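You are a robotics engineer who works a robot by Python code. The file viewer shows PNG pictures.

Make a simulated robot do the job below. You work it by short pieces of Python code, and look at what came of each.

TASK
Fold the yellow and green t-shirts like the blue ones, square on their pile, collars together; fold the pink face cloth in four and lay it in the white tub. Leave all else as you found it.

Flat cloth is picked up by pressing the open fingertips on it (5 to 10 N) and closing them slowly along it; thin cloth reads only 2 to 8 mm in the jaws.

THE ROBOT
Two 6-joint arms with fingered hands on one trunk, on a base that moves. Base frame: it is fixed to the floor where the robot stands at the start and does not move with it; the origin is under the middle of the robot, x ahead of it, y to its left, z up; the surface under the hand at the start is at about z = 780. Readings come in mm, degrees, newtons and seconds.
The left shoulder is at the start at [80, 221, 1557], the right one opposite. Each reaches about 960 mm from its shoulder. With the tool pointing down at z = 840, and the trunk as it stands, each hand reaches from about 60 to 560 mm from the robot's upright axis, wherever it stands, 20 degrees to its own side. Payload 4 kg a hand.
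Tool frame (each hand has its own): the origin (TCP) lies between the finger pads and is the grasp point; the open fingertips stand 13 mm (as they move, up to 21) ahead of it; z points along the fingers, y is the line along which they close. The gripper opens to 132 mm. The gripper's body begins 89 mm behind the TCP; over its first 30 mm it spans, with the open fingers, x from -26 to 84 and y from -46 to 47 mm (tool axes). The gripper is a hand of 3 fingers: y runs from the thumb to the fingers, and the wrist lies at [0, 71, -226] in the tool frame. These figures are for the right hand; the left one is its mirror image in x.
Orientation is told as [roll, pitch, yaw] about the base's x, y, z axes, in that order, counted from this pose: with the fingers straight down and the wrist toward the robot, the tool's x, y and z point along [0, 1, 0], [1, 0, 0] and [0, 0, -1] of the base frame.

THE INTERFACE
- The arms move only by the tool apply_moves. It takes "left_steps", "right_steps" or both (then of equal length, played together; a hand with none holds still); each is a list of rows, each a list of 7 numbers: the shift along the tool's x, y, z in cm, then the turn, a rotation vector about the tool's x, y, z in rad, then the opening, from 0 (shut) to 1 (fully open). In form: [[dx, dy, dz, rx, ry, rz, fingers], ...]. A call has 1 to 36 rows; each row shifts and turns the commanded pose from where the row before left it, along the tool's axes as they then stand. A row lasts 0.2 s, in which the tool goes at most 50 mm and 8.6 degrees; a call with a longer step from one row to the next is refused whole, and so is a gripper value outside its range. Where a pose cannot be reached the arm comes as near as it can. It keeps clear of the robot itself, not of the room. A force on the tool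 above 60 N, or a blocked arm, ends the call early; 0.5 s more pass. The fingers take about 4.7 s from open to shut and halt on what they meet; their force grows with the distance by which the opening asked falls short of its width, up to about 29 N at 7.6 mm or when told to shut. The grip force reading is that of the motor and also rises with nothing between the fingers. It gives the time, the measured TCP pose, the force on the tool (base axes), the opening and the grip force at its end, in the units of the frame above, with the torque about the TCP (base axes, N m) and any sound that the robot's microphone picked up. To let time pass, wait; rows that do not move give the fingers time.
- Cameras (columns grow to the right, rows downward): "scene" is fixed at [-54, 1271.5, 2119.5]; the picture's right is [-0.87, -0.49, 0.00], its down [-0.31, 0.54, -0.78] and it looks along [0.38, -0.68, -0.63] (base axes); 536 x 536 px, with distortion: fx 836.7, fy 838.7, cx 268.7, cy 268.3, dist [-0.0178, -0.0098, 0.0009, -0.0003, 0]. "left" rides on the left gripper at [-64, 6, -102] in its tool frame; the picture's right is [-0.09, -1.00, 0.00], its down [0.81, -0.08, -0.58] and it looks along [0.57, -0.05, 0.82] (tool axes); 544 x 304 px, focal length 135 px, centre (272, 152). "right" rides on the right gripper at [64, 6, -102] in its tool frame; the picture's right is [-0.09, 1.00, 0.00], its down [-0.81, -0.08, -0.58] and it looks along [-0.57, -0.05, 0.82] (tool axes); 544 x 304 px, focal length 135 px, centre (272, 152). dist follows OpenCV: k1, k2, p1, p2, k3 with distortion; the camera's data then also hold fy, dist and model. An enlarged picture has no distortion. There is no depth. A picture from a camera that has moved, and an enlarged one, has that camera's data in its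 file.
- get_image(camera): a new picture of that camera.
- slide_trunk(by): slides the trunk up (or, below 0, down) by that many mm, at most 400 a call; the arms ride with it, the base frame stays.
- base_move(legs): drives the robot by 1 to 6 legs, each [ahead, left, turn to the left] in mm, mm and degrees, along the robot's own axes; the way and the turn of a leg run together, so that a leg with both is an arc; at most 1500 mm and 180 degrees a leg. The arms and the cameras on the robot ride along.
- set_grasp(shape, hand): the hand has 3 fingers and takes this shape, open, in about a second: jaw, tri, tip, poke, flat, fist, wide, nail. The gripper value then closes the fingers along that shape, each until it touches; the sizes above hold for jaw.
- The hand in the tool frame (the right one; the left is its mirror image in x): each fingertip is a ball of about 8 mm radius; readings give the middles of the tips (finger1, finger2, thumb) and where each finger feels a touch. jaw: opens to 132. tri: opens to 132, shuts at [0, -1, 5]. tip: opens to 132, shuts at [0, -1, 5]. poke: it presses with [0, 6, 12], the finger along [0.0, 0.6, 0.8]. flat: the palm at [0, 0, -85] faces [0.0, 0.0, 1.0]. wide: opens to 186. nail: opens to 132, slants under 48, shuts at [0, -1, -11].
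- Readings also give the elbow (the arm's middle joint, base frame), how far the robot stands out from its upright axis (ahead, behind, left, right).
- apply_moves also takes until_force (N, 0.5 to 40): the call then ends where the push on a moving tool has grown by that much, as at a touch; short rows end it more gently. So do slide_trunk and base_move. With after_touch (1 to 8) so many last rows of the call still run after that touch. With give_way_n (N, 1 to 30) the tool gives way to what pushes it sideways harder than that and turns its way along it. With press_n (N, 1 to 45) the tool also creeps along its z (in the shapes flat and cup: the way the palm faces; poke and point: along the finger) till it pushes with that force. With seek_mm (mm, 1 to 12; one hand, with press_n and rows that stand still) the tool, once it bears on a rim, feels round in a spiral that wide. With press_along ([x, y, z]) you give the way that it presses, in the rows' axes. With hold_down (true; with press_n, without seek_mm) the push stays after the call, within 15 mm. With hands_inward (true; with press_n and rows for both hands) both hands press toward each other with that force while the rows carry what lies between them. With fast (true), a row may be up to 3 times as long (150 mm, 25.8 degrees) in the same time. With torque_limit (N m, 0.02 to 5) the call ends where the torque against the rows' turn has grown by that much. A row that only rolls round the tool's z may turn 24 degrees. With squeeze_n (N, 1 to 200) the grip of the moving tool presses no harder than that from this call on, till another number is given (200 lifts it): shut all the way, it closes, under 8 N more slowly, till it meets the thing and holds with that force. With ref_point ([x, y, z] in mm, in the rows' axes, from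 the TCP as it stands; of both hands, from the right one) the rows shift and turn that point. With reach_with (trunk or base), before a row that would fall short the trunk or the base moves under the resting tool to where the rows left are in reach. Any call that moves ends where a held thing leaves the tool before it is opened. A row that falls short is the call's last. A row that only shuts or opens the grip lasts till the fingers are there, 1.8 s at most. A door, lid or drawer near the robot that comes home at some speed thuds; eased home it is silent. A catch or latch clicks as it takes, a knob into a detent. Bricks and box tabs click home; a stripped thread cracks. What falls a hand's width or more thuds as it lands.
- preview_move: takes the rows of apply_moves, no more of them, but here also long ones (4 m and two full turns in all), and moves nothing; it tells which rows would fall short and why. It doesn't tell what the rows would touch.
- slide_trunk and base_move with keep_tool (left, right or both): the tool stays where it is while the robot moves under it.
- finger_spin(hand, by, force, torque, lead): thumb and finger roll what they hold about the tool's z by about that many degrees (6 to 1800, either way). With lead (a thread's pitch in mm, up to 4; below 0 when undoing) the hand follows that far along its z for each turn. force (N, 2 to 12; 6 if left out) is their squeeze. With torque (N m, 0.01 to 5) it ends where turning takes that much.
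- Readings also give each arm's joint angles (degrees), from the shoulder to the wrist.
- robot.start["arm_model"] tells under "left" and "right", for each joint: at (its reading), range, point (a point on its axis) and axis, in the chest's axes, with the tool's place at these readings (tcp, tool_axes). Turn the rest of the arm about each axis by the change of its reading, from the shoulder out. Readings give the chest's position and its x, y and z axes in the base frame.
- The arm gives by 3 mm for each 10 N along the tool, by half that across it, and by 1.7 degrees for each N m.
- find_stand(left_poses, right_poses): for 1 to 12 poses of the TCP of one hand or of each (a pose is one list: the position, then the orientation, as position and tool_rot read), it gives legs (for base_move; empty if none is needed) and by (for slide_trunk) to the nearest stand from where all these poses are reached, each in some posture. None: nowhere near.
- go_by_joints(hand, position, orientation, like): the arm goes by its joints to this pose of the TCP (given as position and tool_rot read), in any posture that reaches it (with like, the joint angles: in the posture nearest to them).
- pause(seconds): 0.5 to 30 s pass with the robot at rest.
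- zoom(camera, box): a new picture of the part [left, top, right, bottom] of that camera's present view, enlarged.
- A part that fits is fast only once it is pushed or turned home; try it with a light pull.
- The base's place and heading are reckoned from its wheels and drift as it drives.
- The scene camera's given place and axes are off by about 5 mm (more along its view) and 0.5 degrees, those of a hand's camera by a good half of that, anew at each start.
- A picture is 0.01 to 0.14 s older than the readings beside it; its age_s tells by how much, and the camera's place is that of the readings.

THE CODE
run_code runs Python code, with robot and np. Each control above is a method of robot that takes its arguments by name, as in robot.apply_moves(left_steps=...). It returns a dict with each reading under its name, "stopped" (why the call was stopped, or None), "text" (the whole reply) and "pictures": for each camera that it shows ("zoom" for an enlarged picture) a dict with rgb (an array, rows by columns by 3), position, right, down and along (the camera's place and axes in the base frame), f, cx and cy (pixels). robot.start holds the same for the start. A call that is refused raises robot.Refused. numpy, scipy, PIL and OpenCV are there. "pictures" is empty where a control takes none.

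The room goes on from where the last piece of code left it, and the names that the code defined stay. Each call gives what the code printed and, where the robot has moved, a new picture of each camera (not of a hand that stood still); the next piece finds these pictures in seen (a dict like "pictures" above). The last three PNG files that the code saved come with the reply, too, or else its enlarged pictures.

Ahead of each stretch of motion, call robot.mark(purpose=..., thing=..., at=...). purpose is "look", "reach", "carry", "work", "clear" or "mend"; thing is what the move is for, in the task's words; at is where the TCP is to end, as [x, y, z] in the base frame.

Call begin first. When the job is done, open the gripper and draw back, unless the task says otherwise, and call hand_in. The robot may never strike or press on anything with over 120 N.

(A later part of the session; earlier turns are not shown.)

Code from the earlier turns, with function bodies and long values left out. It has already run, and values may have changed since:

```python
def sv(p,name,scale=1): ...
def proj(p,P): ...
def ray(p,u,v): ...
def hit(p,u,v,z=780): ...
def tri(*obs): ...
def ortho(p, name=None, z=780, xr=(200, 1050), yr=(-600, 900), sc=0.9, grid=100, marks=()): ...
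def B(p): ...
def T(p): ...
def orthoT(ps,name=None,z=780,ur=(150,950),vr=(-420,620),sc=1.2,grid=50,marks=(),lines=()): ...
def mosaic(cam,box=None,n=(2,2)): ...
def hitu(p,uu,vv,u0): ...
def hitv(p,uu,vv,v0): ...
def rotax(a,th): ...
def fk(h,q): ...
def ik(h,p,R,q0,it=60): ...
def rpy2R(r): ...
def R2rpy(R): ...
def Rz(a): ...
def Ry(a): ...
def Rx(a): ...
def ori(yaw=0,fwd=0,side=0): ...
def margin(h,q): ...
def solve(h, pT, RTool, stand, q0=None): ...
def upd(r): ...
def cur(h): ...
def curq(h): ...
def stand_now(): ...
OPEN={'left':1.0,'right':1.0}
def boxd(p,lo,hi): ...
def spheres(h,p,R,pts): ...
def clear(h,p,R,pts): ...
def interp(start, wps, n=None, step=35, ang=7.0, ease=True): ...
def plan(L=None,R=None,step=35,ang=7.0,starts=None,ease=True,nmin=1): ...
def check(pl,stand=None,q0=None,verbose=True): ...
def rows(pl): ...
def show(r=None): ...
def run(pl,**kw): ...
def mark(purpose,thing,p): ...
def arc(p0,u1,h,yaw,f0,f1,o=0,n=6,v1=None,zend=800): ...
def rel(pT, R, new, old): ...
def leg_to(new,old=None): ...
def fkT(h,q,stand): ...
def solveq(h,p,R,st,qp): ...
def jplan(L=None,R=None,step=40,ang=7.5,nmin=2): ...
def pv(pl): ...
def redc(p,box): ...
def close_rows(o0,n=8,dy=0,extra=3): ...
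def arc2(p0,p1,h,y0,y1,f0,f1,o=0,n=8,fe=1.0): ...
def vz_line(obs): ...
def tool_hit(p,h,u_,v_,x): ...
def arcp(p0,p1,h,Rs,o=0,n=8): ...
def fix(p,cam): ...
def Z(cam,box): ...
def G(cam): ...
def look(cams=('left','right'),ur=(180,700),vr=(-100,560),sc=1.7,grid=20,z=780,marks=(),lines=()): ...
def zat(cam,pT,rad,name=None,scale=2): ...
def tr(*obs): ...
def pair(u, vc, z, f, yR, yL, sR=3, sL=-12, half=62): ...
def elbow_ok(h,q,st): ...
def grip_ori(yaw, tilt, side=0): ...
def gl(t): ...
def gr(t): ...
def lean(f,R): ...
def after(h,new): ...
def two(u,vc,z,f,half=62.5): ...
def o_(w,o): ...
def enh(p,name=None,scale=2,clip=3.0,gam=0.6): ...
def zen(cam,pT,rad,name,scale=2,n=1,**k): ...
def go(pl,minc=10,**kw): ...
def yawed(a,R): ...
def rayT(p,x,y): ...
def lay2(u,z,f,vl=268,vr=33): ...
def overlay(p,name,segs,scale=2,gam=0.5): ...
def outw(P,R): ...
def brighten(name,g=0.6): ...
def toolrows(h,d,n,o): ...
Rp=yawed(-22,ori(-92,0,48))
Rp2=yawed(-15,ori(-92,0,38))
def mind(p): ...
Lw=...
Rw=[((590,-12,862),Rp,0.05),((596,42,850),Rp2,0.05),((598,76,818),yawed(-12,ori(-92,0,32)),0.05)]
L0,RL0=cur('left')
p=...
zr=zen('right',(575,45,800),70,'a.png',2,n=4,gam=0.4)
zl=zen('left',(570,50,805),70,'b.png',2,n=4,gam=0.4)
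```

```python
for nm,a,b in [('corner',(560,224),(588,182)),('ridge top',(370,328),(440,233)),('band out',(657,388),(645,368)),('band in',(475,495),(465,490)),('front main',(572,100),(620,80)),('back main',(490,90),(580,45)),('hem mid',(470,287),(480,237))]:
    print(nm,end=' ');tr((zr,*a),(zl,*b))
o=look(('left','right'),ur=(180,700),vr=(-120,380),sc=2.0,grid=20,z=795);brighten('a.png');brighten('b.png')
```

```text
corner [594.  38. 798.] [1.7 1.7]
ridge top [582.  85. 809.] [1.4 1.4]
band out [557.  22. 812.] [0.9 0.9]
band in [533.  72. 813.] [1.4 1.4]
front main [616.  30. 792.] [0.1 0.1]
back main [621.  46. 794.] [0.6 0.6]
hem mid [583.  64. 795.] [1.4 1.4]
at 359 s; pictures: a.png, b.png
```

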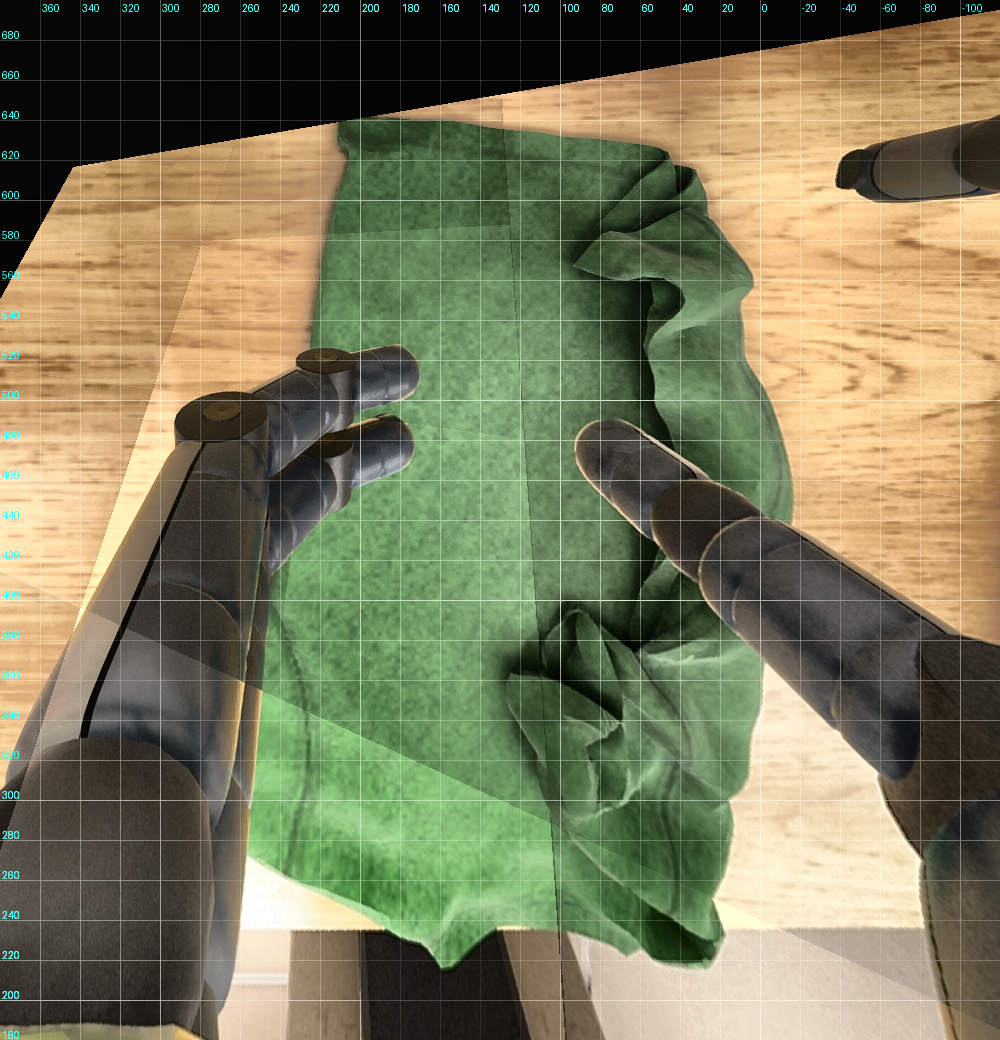

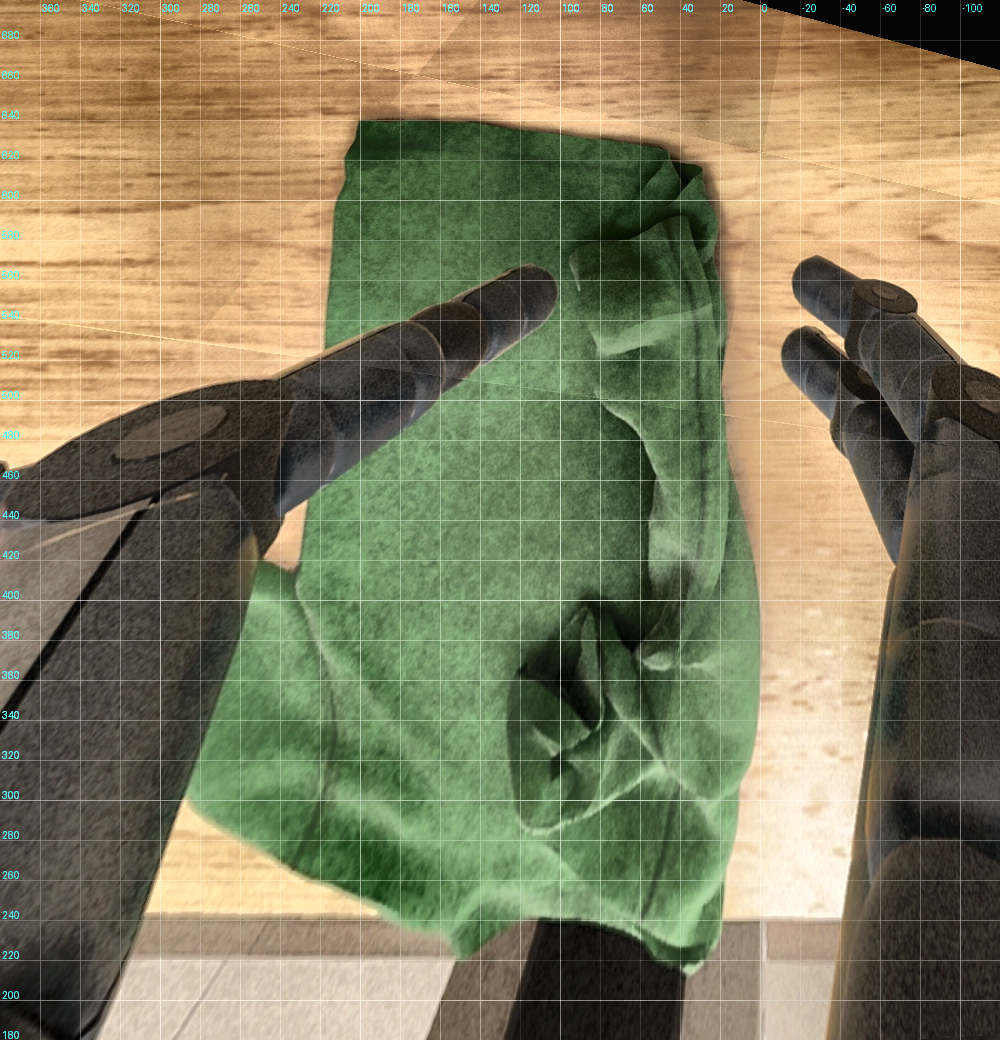

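```python
Rt=ori(-98,0,0);RLp=ori(84,0,-4)
# thumb tip is at tool y=-28 for opening 0.3
Pt=np.array([572,50,0.])-Rt@np.array([0,-28,0.]);print(Pt)
p=plan(L=[((560,168,835),RLp,0.15),((565,166,801),RLp,0.12)],R=[((Pt[0]+2,Pt[1],840),Rt,0.34),((Pt[0],Pt[1],812),Rt,0.3)],step=25)
print(mind(p));mark('mend','green t-shirt',(Pt[0],Pt[1],805))
go(p)
nr=[[0,0,0,0,0,0,0.3]]*4+toolrows('right',(6,-72,0),9,0.3)
nl=[[0,0,0,0,0,0,0.12]]*len(nr)
mark('mend','green t-shirt',(Pt[0]+6,Pt[1]-72,797))
r=upd(robot.apply_moves(left_steps=nl,right_steps=nr,press_n=3.5));show()
zr=zen('right',(570,-10,795),90,'a.png',2,n=3,gam=0.45)
zs2=zen('scene',(520,0,800),150,'c.png',2,n=2,gam=0.45)
```

```text
[568.10315317  22.27249408   0.        ]
[77. 66. 47. 34. 27. 25. 26.]
left {'n': 6, 'err': np.float64(0.0), 'margin': 31, 'jump': 6, 'clear': (53, 'table', 6), 'q': array([-12.,  16.,  62.,  45., -78.,  86.])}
right {'n': 6, 'err': np.float64(0.2), 'margin': 33, 'jump': 3, 'clear': (46, 'shelf', 0), 'q': array([ -6.,  11.,  72.,  40., -76.,  97.])}
arm-arm 67
['every row is in reach']
left [564.1 164.8 797.4] z [-0.   -0.07 -1.  ] y [ 0.1   0.99 -0.07] F [0.0, -0.1, 4.1] gap 14.7 gf 0.0 q [-12.  16.  63.  45. -78.  86.]
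right [574.2 -49.9 797.3] z [ 0. -0. -1.] y [-0.14 -0.99 -0.  ] F [0.3, 0.4, -0.8] gap 40.8 gf 0.0 q [  3.  12.  69.  41. -80.  88.]
stand [3.3900e+01 1.2380e+02 1.0000e-01 1.4745e+03] t 364.7 stopped None
at 365 s; pictures: scene, right, left, a.png, c.png
```

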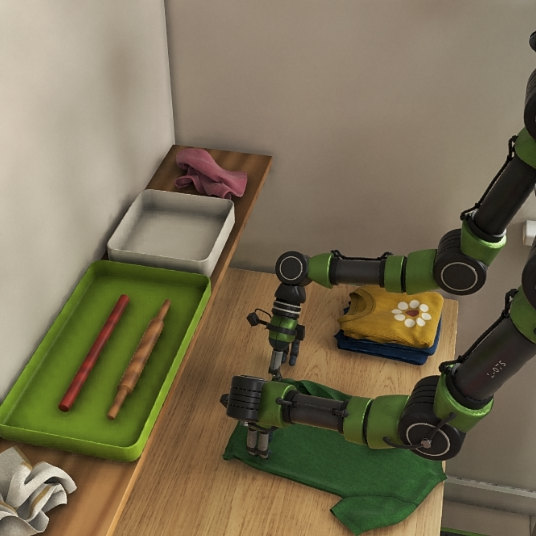

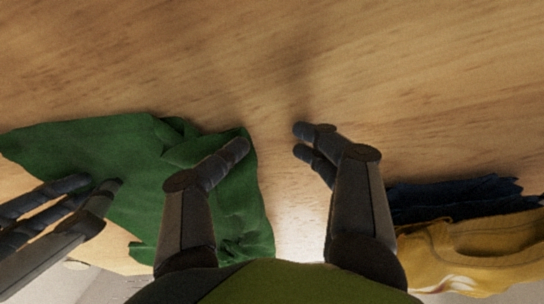

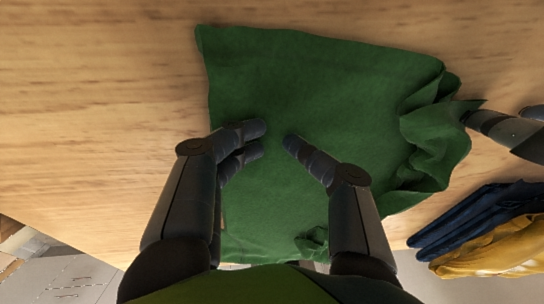

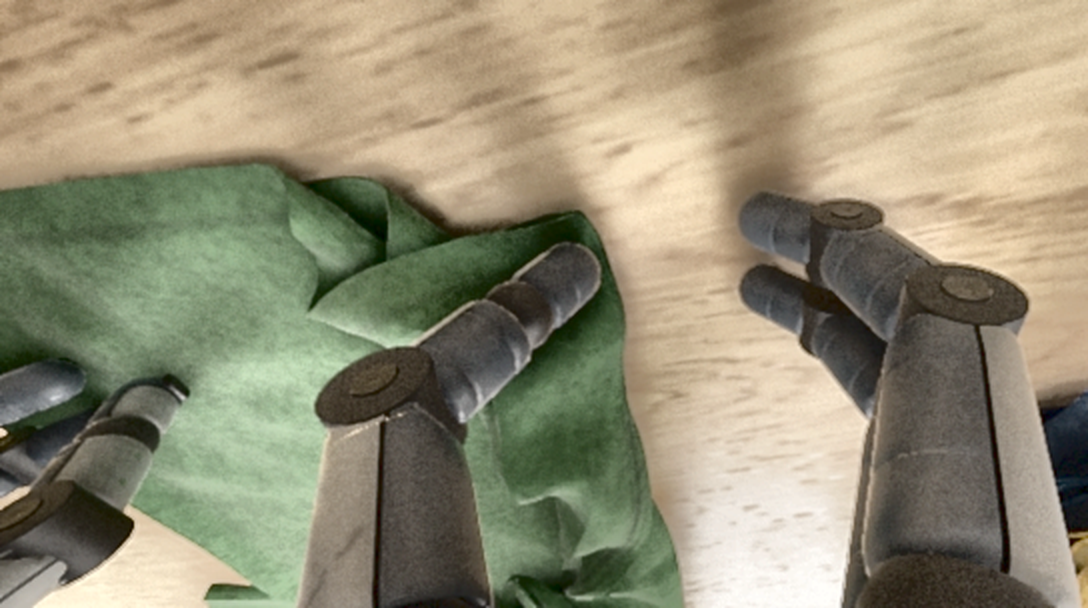

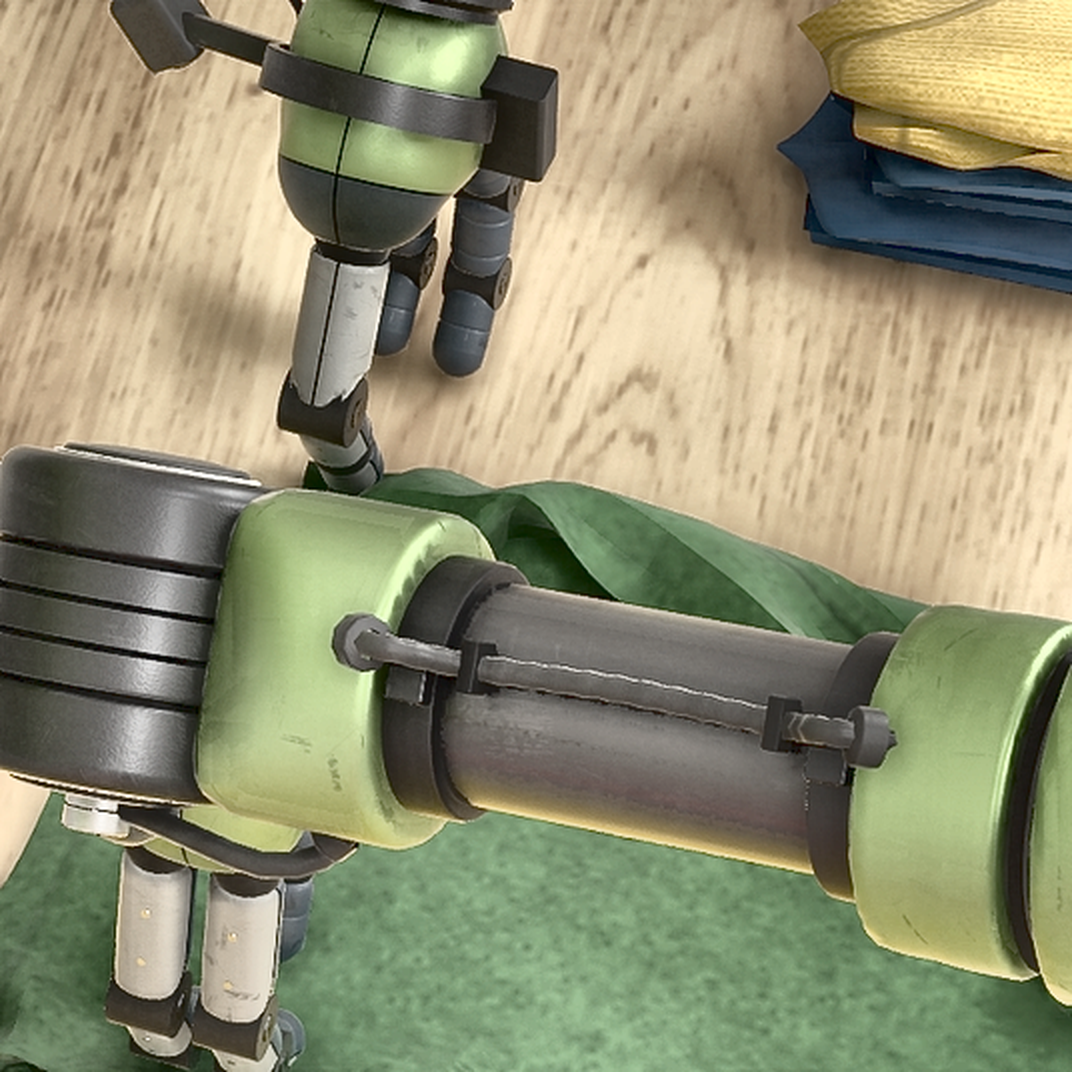

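```python
for (x,y) in [(582,212),(600,250),(622,310),(628,400),(655,500),(450,238),(385,185)]:
    print((x,y),np.round(T(hit(zr,x/2,y/2,788))))
Rt=ori(-95,0,0)
Pt=np.array([568,-3,0.])-Rt@np.array([0,-26,0.]);print(Pt)
p=plan(R=[((573,-46,810),ori(-97,0,0),0.3),((Pt[0],Pt[1],812),Rt,0.28),((Pt[0],Pt[1],801),Rt,0.28)],step=14)
go(p)
r=upd(robot.apply_moves(right_steps=[[0,0,0,0,0,0,0.28]]*3+close_rows(0.28,7,-8),press_n=7));OPEN['right']=0;show()
zr=zen('right',(570,-15,795),70,'a.png',2,n=3,gam=0.45)
```

```text
(582, 212) [593. -29. 788.]
(600, 250) [581. -30. 788.]
(622, 310) [558. -29. 788.]
(628, 400) [518. -19. 788.]
(655, 500) [450. -12. 788.]
(450, 238) [594.  10. 788.]
(385, 185) [612.  19. 788.]
[565.73395069 -28.90106215   0.        ]
right {'n': 5, 'err': np.float64(0.1), 'margin': 33, 'jump': 2, 'clear': (49, 'table', 0), 'q': array([  0.,  12.,  70.,  40., -80.,  88.])}
['every row is in reach']
left [564.3 164.9 797.5] z [-0.   -0.07 -1.  ] y [ 0.1   0.99 -0.07] F [0.1, 0.2, 4.3] gap 14.7 gf 0.1 q [-12.  16.  63.  45. -78.  86.]
right [566.5 -20.3 794.5] z [ 0.  0. -1.] y [-0.09 -1.   -0.  ] F [0.7, -0.7, 3.3] gap 0.0 gf 29.3 q [ -0.  11.  69.  41. -79.  88.]
stand [3.3900e+01 1.2380e+02 1.0000e-01 1.4744e+03] t 369.5 stopped None
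at 370 s; pictures: scene, right, a.png
```

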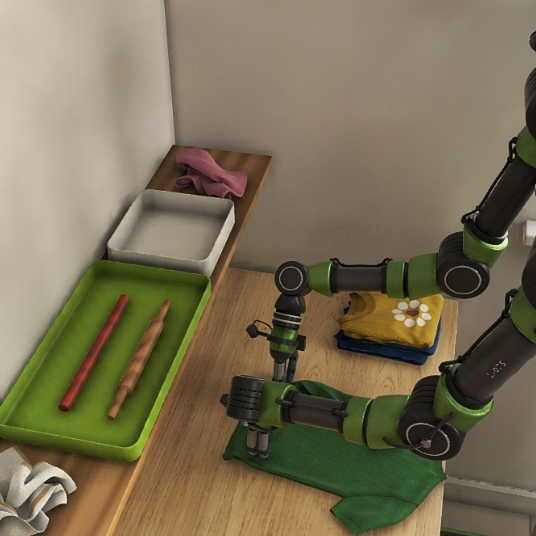

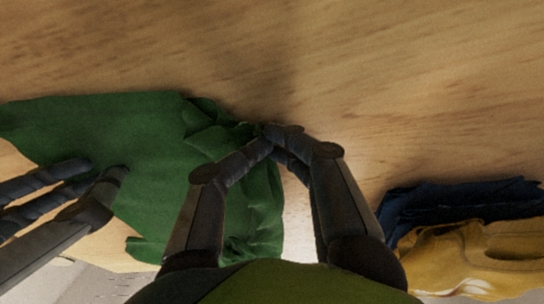

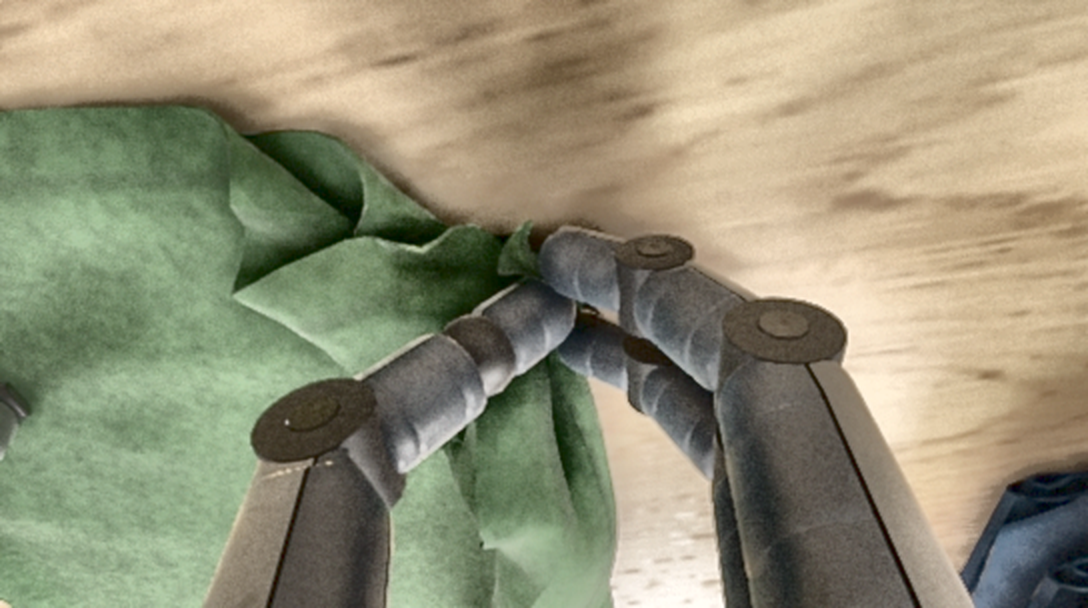

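```python
nr=toolrows('right',(18,-72,0),8,0)
mark('mend','green t-shirt',(584,-92,795))
r=upd(robot.apply_moves(right_steps=nr,press_n=4));show()
zr=zen('right',(570,-40,795),120,'a.png',2,n=3,gam=0.45)
zs2=zen('scene',(480,-10,800),180,'c.png',2,n=2,gam=0.45)
```

```text
left [564.1 165.  797.4] z [-0.   -0.07 -1.  ] y [ 0.1   0.99 -0.07] F [0.7, -0.2, 4.0] gap 15.0 gf 0.0 q [-12.  16.  63.  45. -78.  86.]
right [583.7 -92.3 794.1] z [ 0.  0. -1.] y [-0.09 -1.   -0.  ] F [-1.6, 2.2, 4.8] gap 0.0 gf 29.0 q [  8.  15.  64.  40. -84.  80.]
stand [3.3900e+01 1.2380e+02 1.0000e-01 1.4745e+03] t 372.2 stopped None
at 372 s; pictures: scene, right, a.png, c.png
```

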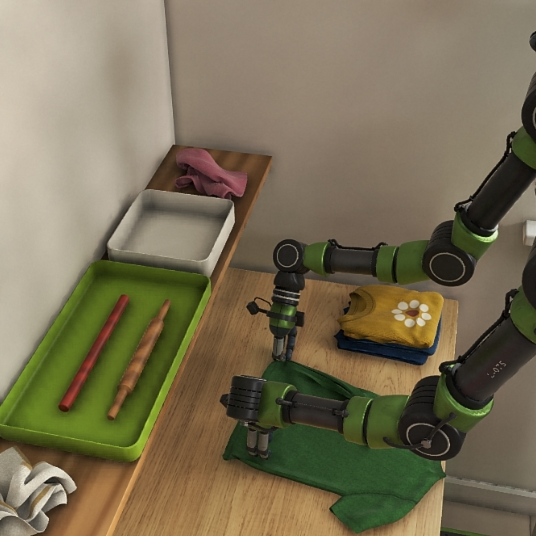

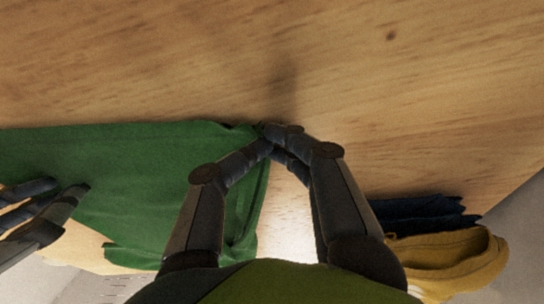

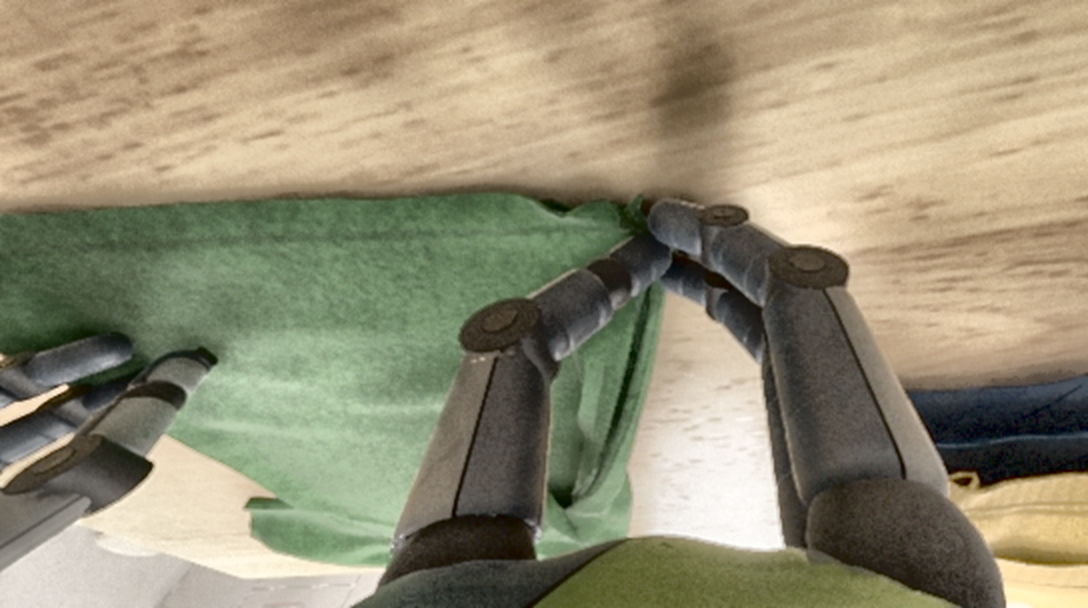

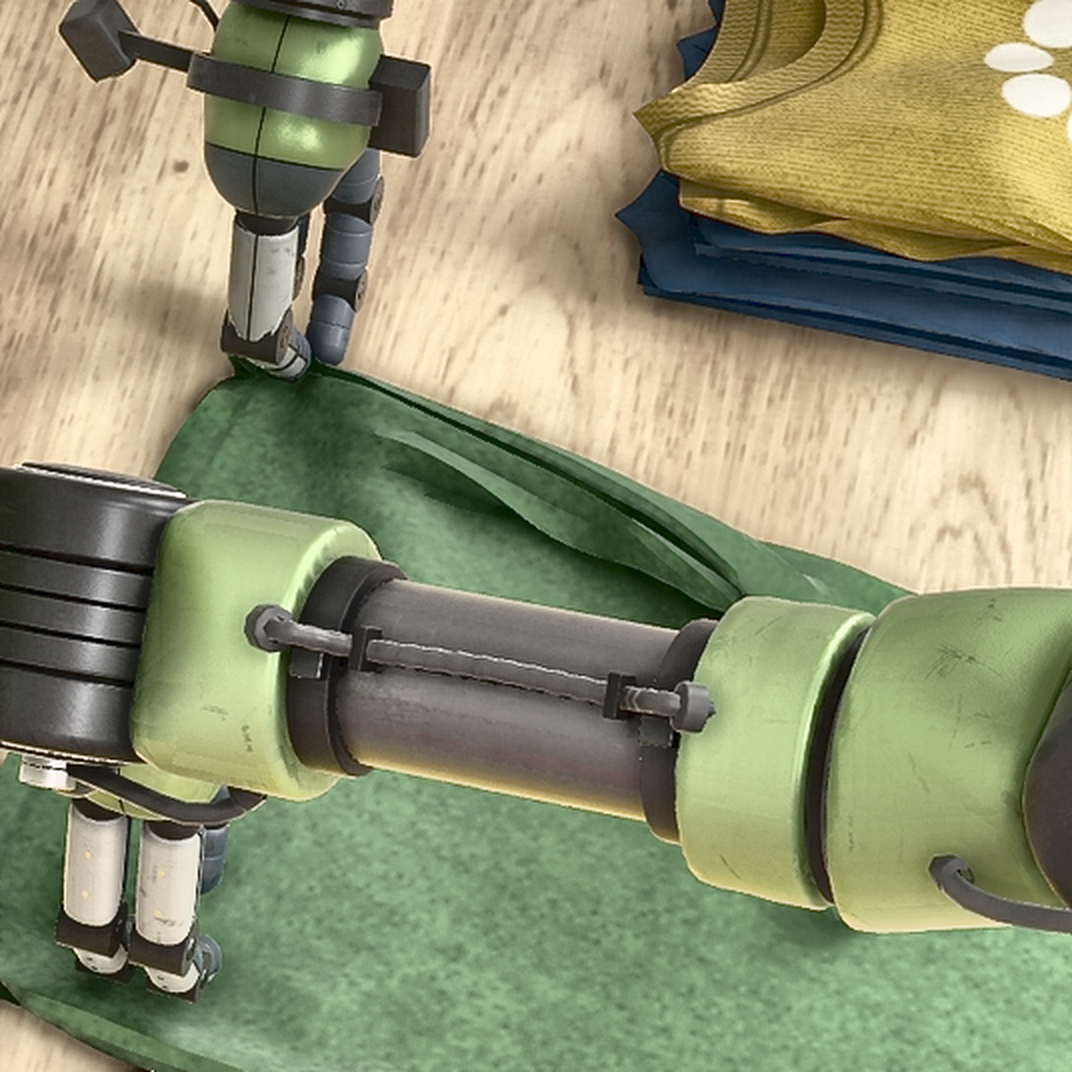

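```python
R0_,RR0=cur('right')
r=upd(robot.apply_moves(right_steps=[[0,0.2,-0.3,0,0,0,0.08],[0,0.2,-0.4,0,0,0,0.18],[0,0,-0.5,0,0,0,0.28],[0,0,-0.3,0,0,0,0.34]]));OPEN['right']=0.34
Rt=ori(-104,0,0)
p=plan(R=[((582,-90,815),ori(-100,0,0),0.34),((581,-88,818),Rt,0.34)],L=[((555,166,830),ori(84,2,-4),0.15),((365,125,890),ori(84,4,-6),0.4)],step=35)
mark('reach','green t-shirt',(340,100,820))
go(p);show()
zr=zen('right',(570,-75,790),70,'a.png',2,n=3,gam=0.45)
zl=zen('left',(340,75,805),100,'b.png',2,n=3,gam=0.45)
zs2=zen('scene',(420,20,800),220,'c.png',2,n=2,gam=0.45)
```

```text
left {'n': 8, 'err': np.float64(0.1), 'margin': 30, 'jump': 9, 'clear': (49, 'table', 0), 'q': array([-27., -17., 113.,  41., -77., 107.])}
right {'n': 8, 'err': np.float64(0.1), 'margin': 30, 'jump': 3, 'clear': (56, 'shelf', 0), 'q': array([  8.,  12.,  72.,  40., -81.,  91.])}
arm-arm 182
['every row is in reach']
left [365.1 126.3 889.3] z [ 0.07 -0.1  -0.99] y [ 0.11  0.99 -0.1 ] F [0.9, 0.1, 0.6] gap 51.6 gf 0.1 q [-28. -17. 114.  41. -76. 107.]
right [580.8 -87.5 818.5] z [-0.01  0.   -1.  ] y [-0.24 -0.97  0.  ] F [1.2, -0.6, -0.1] gap 43.5 gf 0.0 q [  8.  12.  72.  40. -82.  91.]
stand [3.3900e+01 1.2380e+02 1.0000e-01 1.4745e+03] t 376.1 stopped None
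at 376 s; pictures: scene, right, left, a.png, b.png, c.png
```

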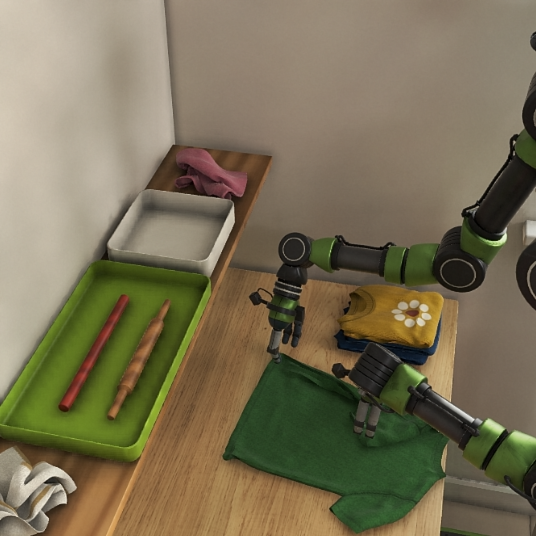

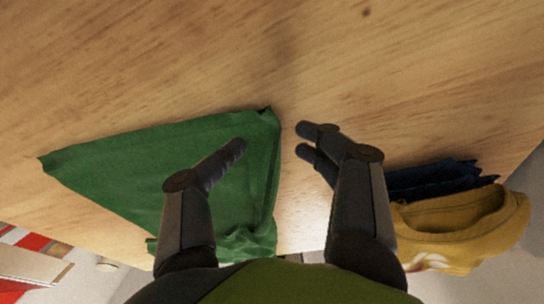

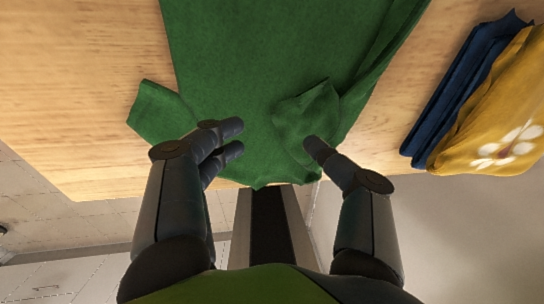

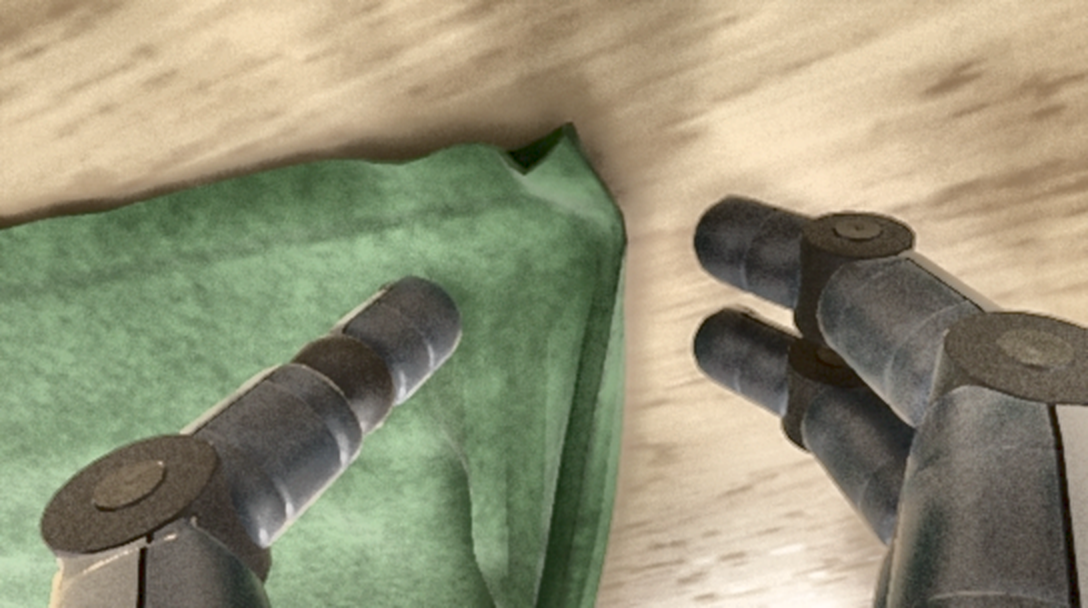

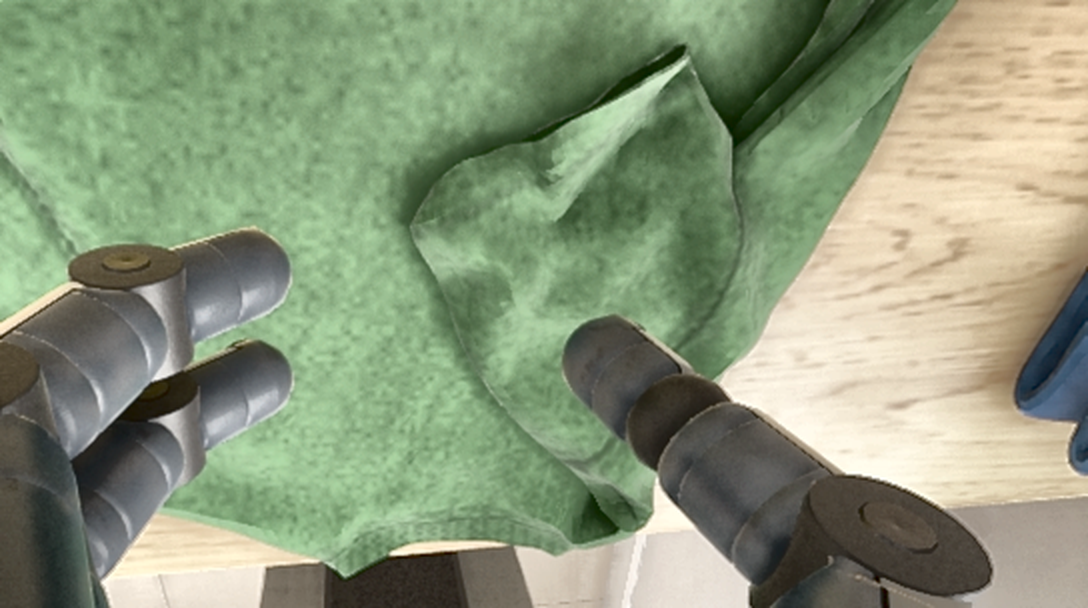

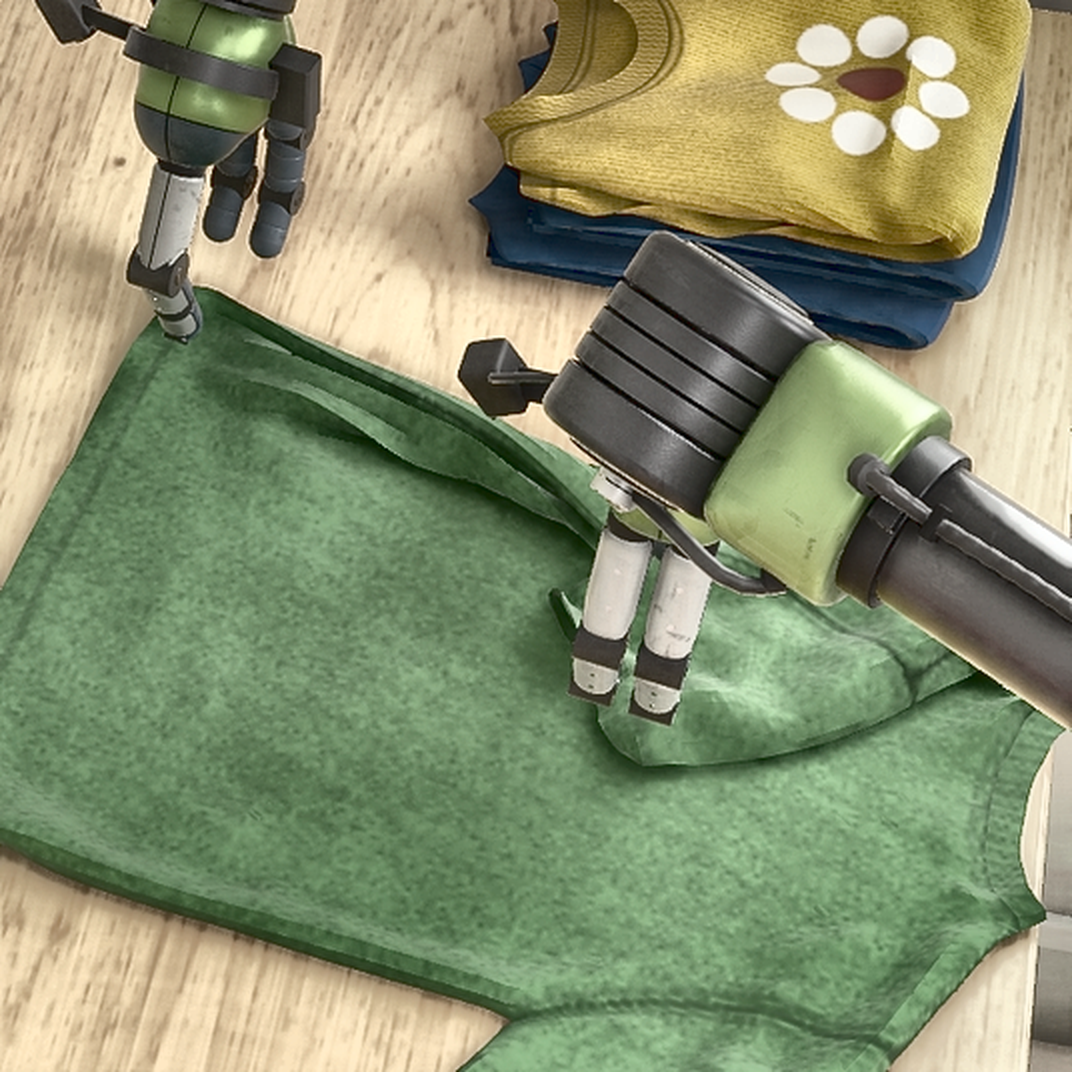

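```python
o=look(('scene','left','right'),ur=(180,700),vr=(-120,380),sc=2.0,grid=20,z=789);brighten('a.png');brighten('b.png');brighten('c.png')
```

```text
at 376 s; pictures: a.png, b.png, c.png
```

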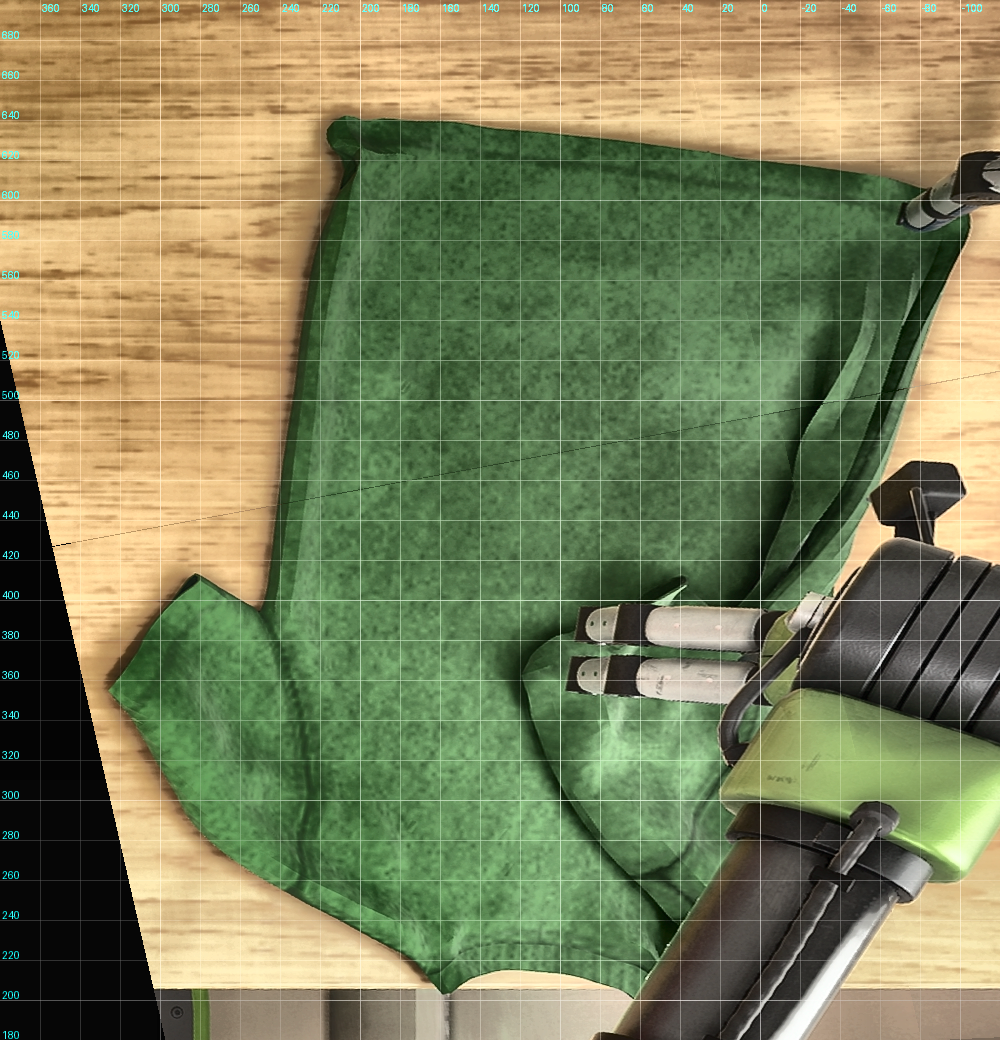

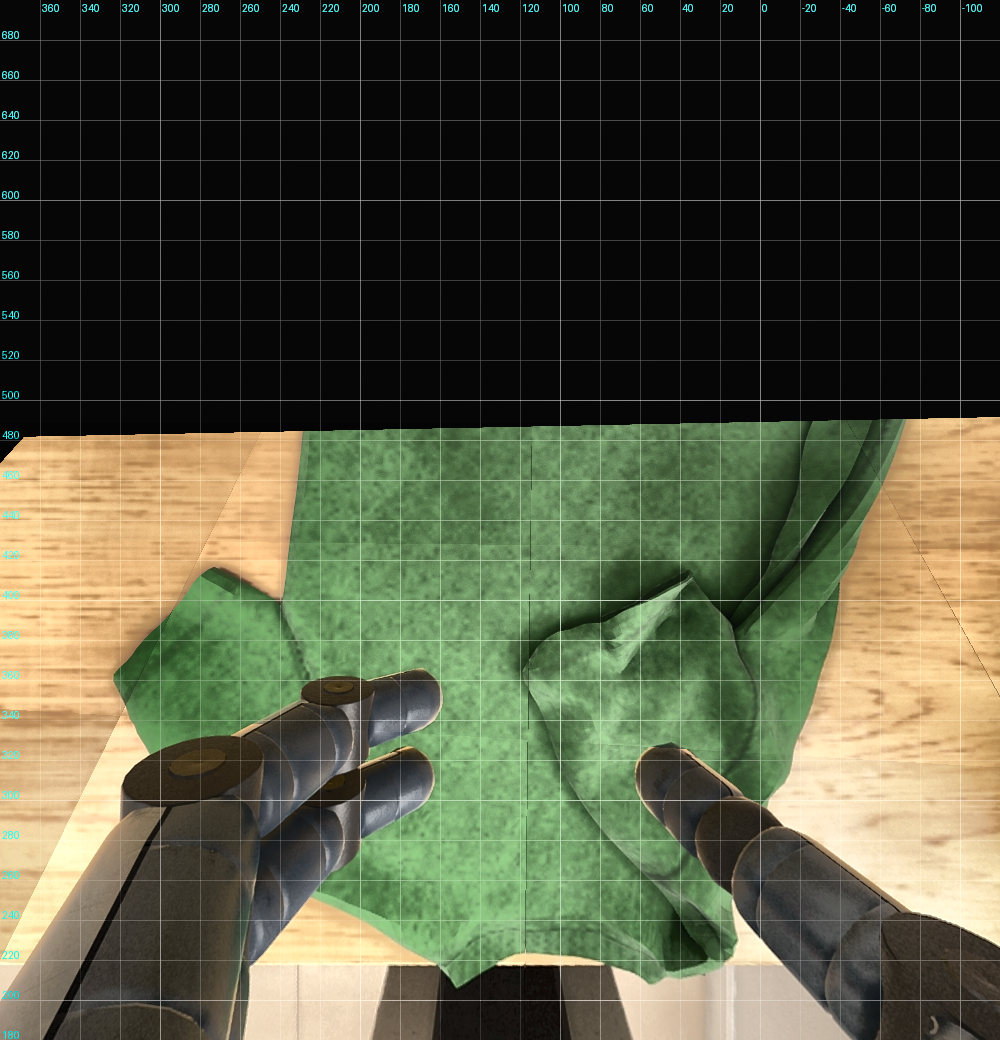

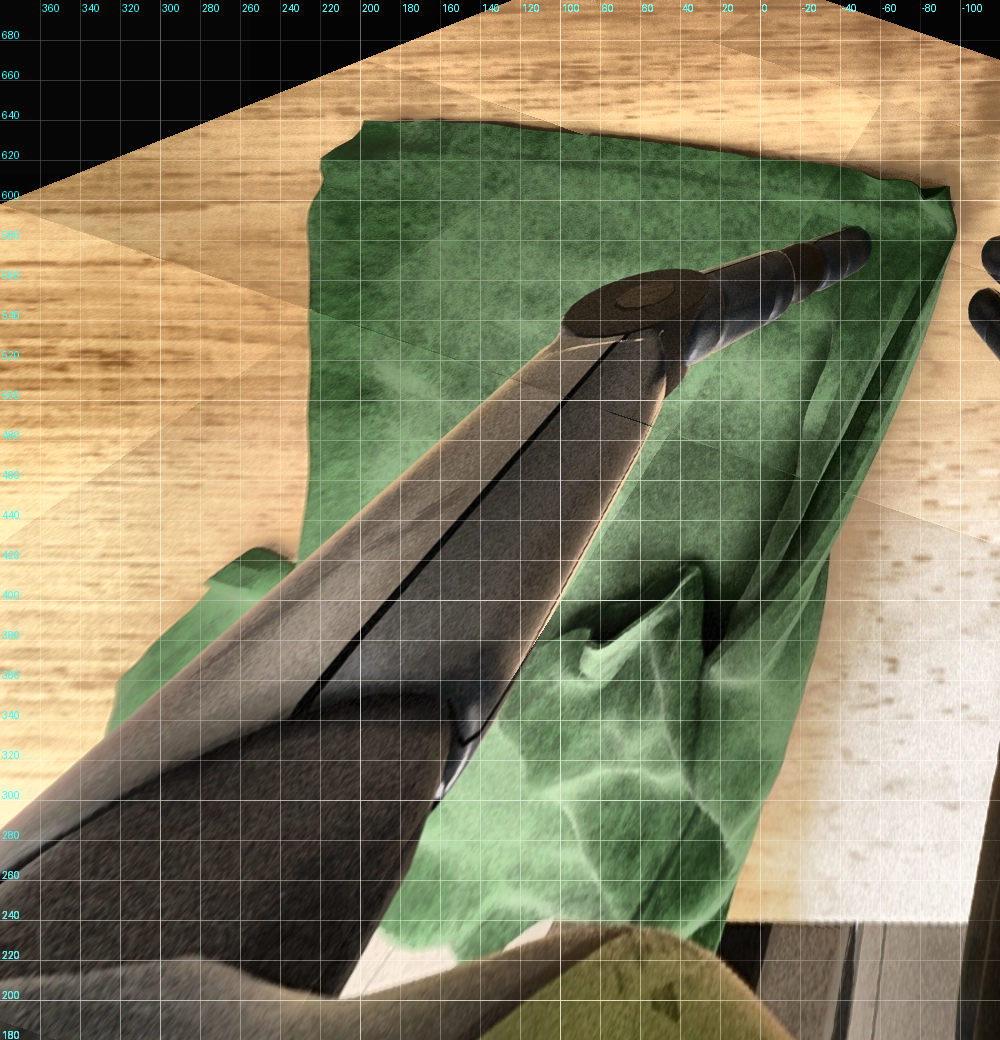

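```python
p=plan(R=[((580,-88,801),Rt,0.34)],step=14)
mark('reach','green t-shirt',(580,-82,796))
go(p)
r=upd(robot.apply_moves(right_steps=[[0,0,0,0,0,0,0.34]]*4+close_rows(0.34,8,-8),press_n=7));OPEN['right']=0;show()
zr=zen('right',(578,-78,795),60,'a.png',2,n=3,gam=0.45)
R0_,RR0=cur('right')
Rw=[((581,-76,818),ori(-102,0,-5),0),((585,-52,848),ori(-98,0,-22),0),((590,-18,845),ori(-95,3,-40),0),((594,6,816),ori(-92,6,-52),0)]
p=plan(R=Rw,L=[(cur('left')[0],cur('left')[1],0.4)],step=20);rs=check(p);pv({'right':p['right']})
```

```text
right {'n': 2, 'err': np.float64(0.2), 'margin': 33, 'jump': 2, 'clear': (53, 'table', 2), 'q': array([  8.,  13.,  68.,  41., -79.,  89.])}
['every row is in reach']
left [364.3 126.5 889.1] z [ 0.07 -0.11 -0.99] y [ 0.11  0.99 -0.1 ] F [0.6, 0.2, 0.8] gap 51.9 gf 0.1 q [-28. -17. 114.  41. -76. 107.]
right [582.5 -80.6 791.8] z [ 0. -0. -1.] y [-0.24 -0.97  0.  ] F [0.4, -2.7, 6.4] gap 9.9 gf 28.7 q [  7.  13.  67.  41. -77.  89.]
stand [3.3900e+01 1.2380e+02 1.0000e-01 1.4745e+03] t 382.9 stopped None
left {'n': 10, 'err': np.float64(0.0), 'margin': 34, 'jump': 0, 'clear': (141, 'table', 10), 'q': array([-27., -17., 113.,  42., -77., 107.])}
right {'n': 10, 'err': np.float64(0.1), 'margin': 32, 'jump': 11, 'clear': (35, 'shelf', 5), 'q': array([-27.,  26.,  45., -14., -72., 119.])}
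arm-arm 21
['every row is in reach']
at 383 s; pictures: scene, right, a.png
```

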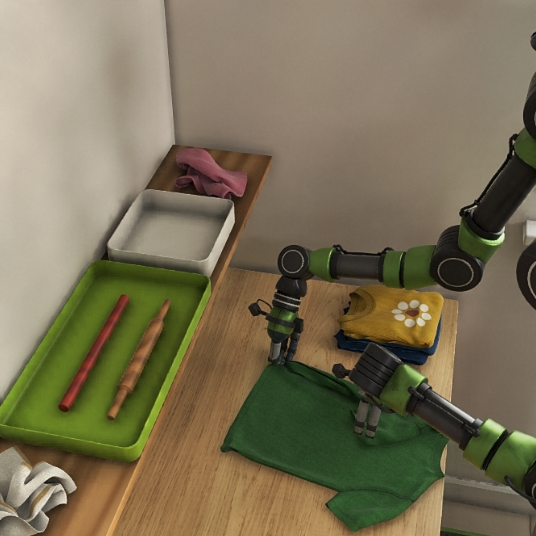

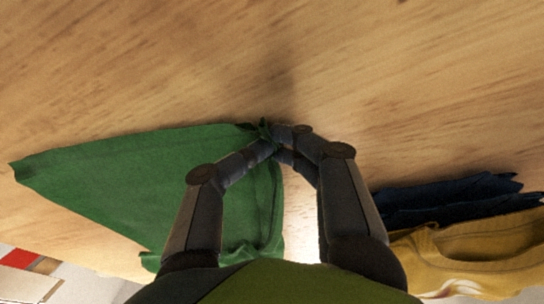

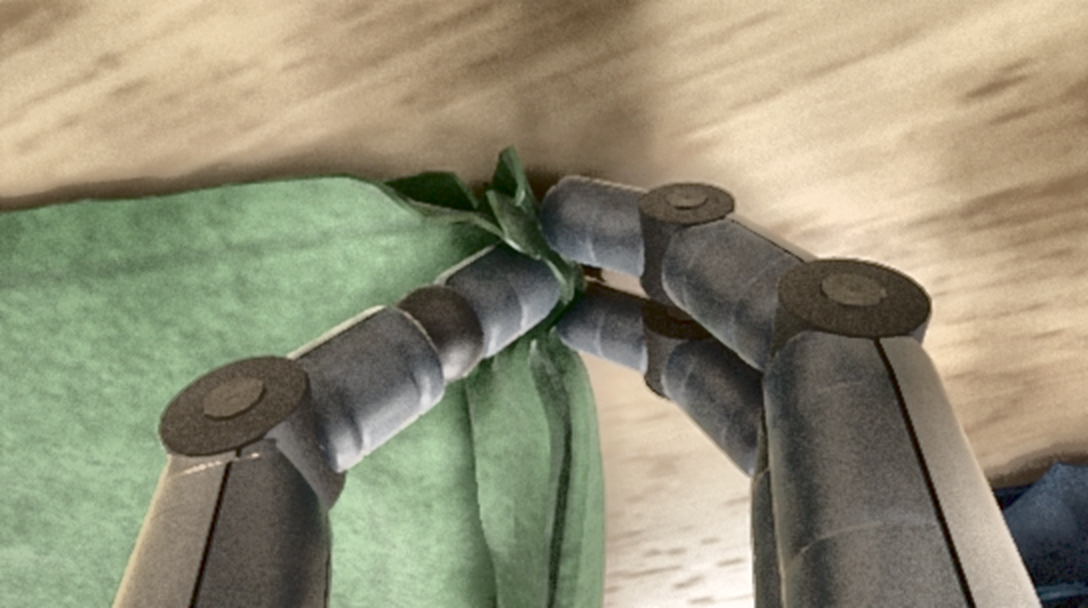

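```python
zl=zen('left',(385,40,805),60,'a.png',2,n=4,gam=0.45)
zs2=zen('scene',(410,30,805),70,'c.png',2,n=3,gam=0.45)
zr=zen('right',(395,35,805),60,'b.png',2,n=6,gam=0.45)
```

```text
at 383 s; pictures: a.png, c.png, b.png
```

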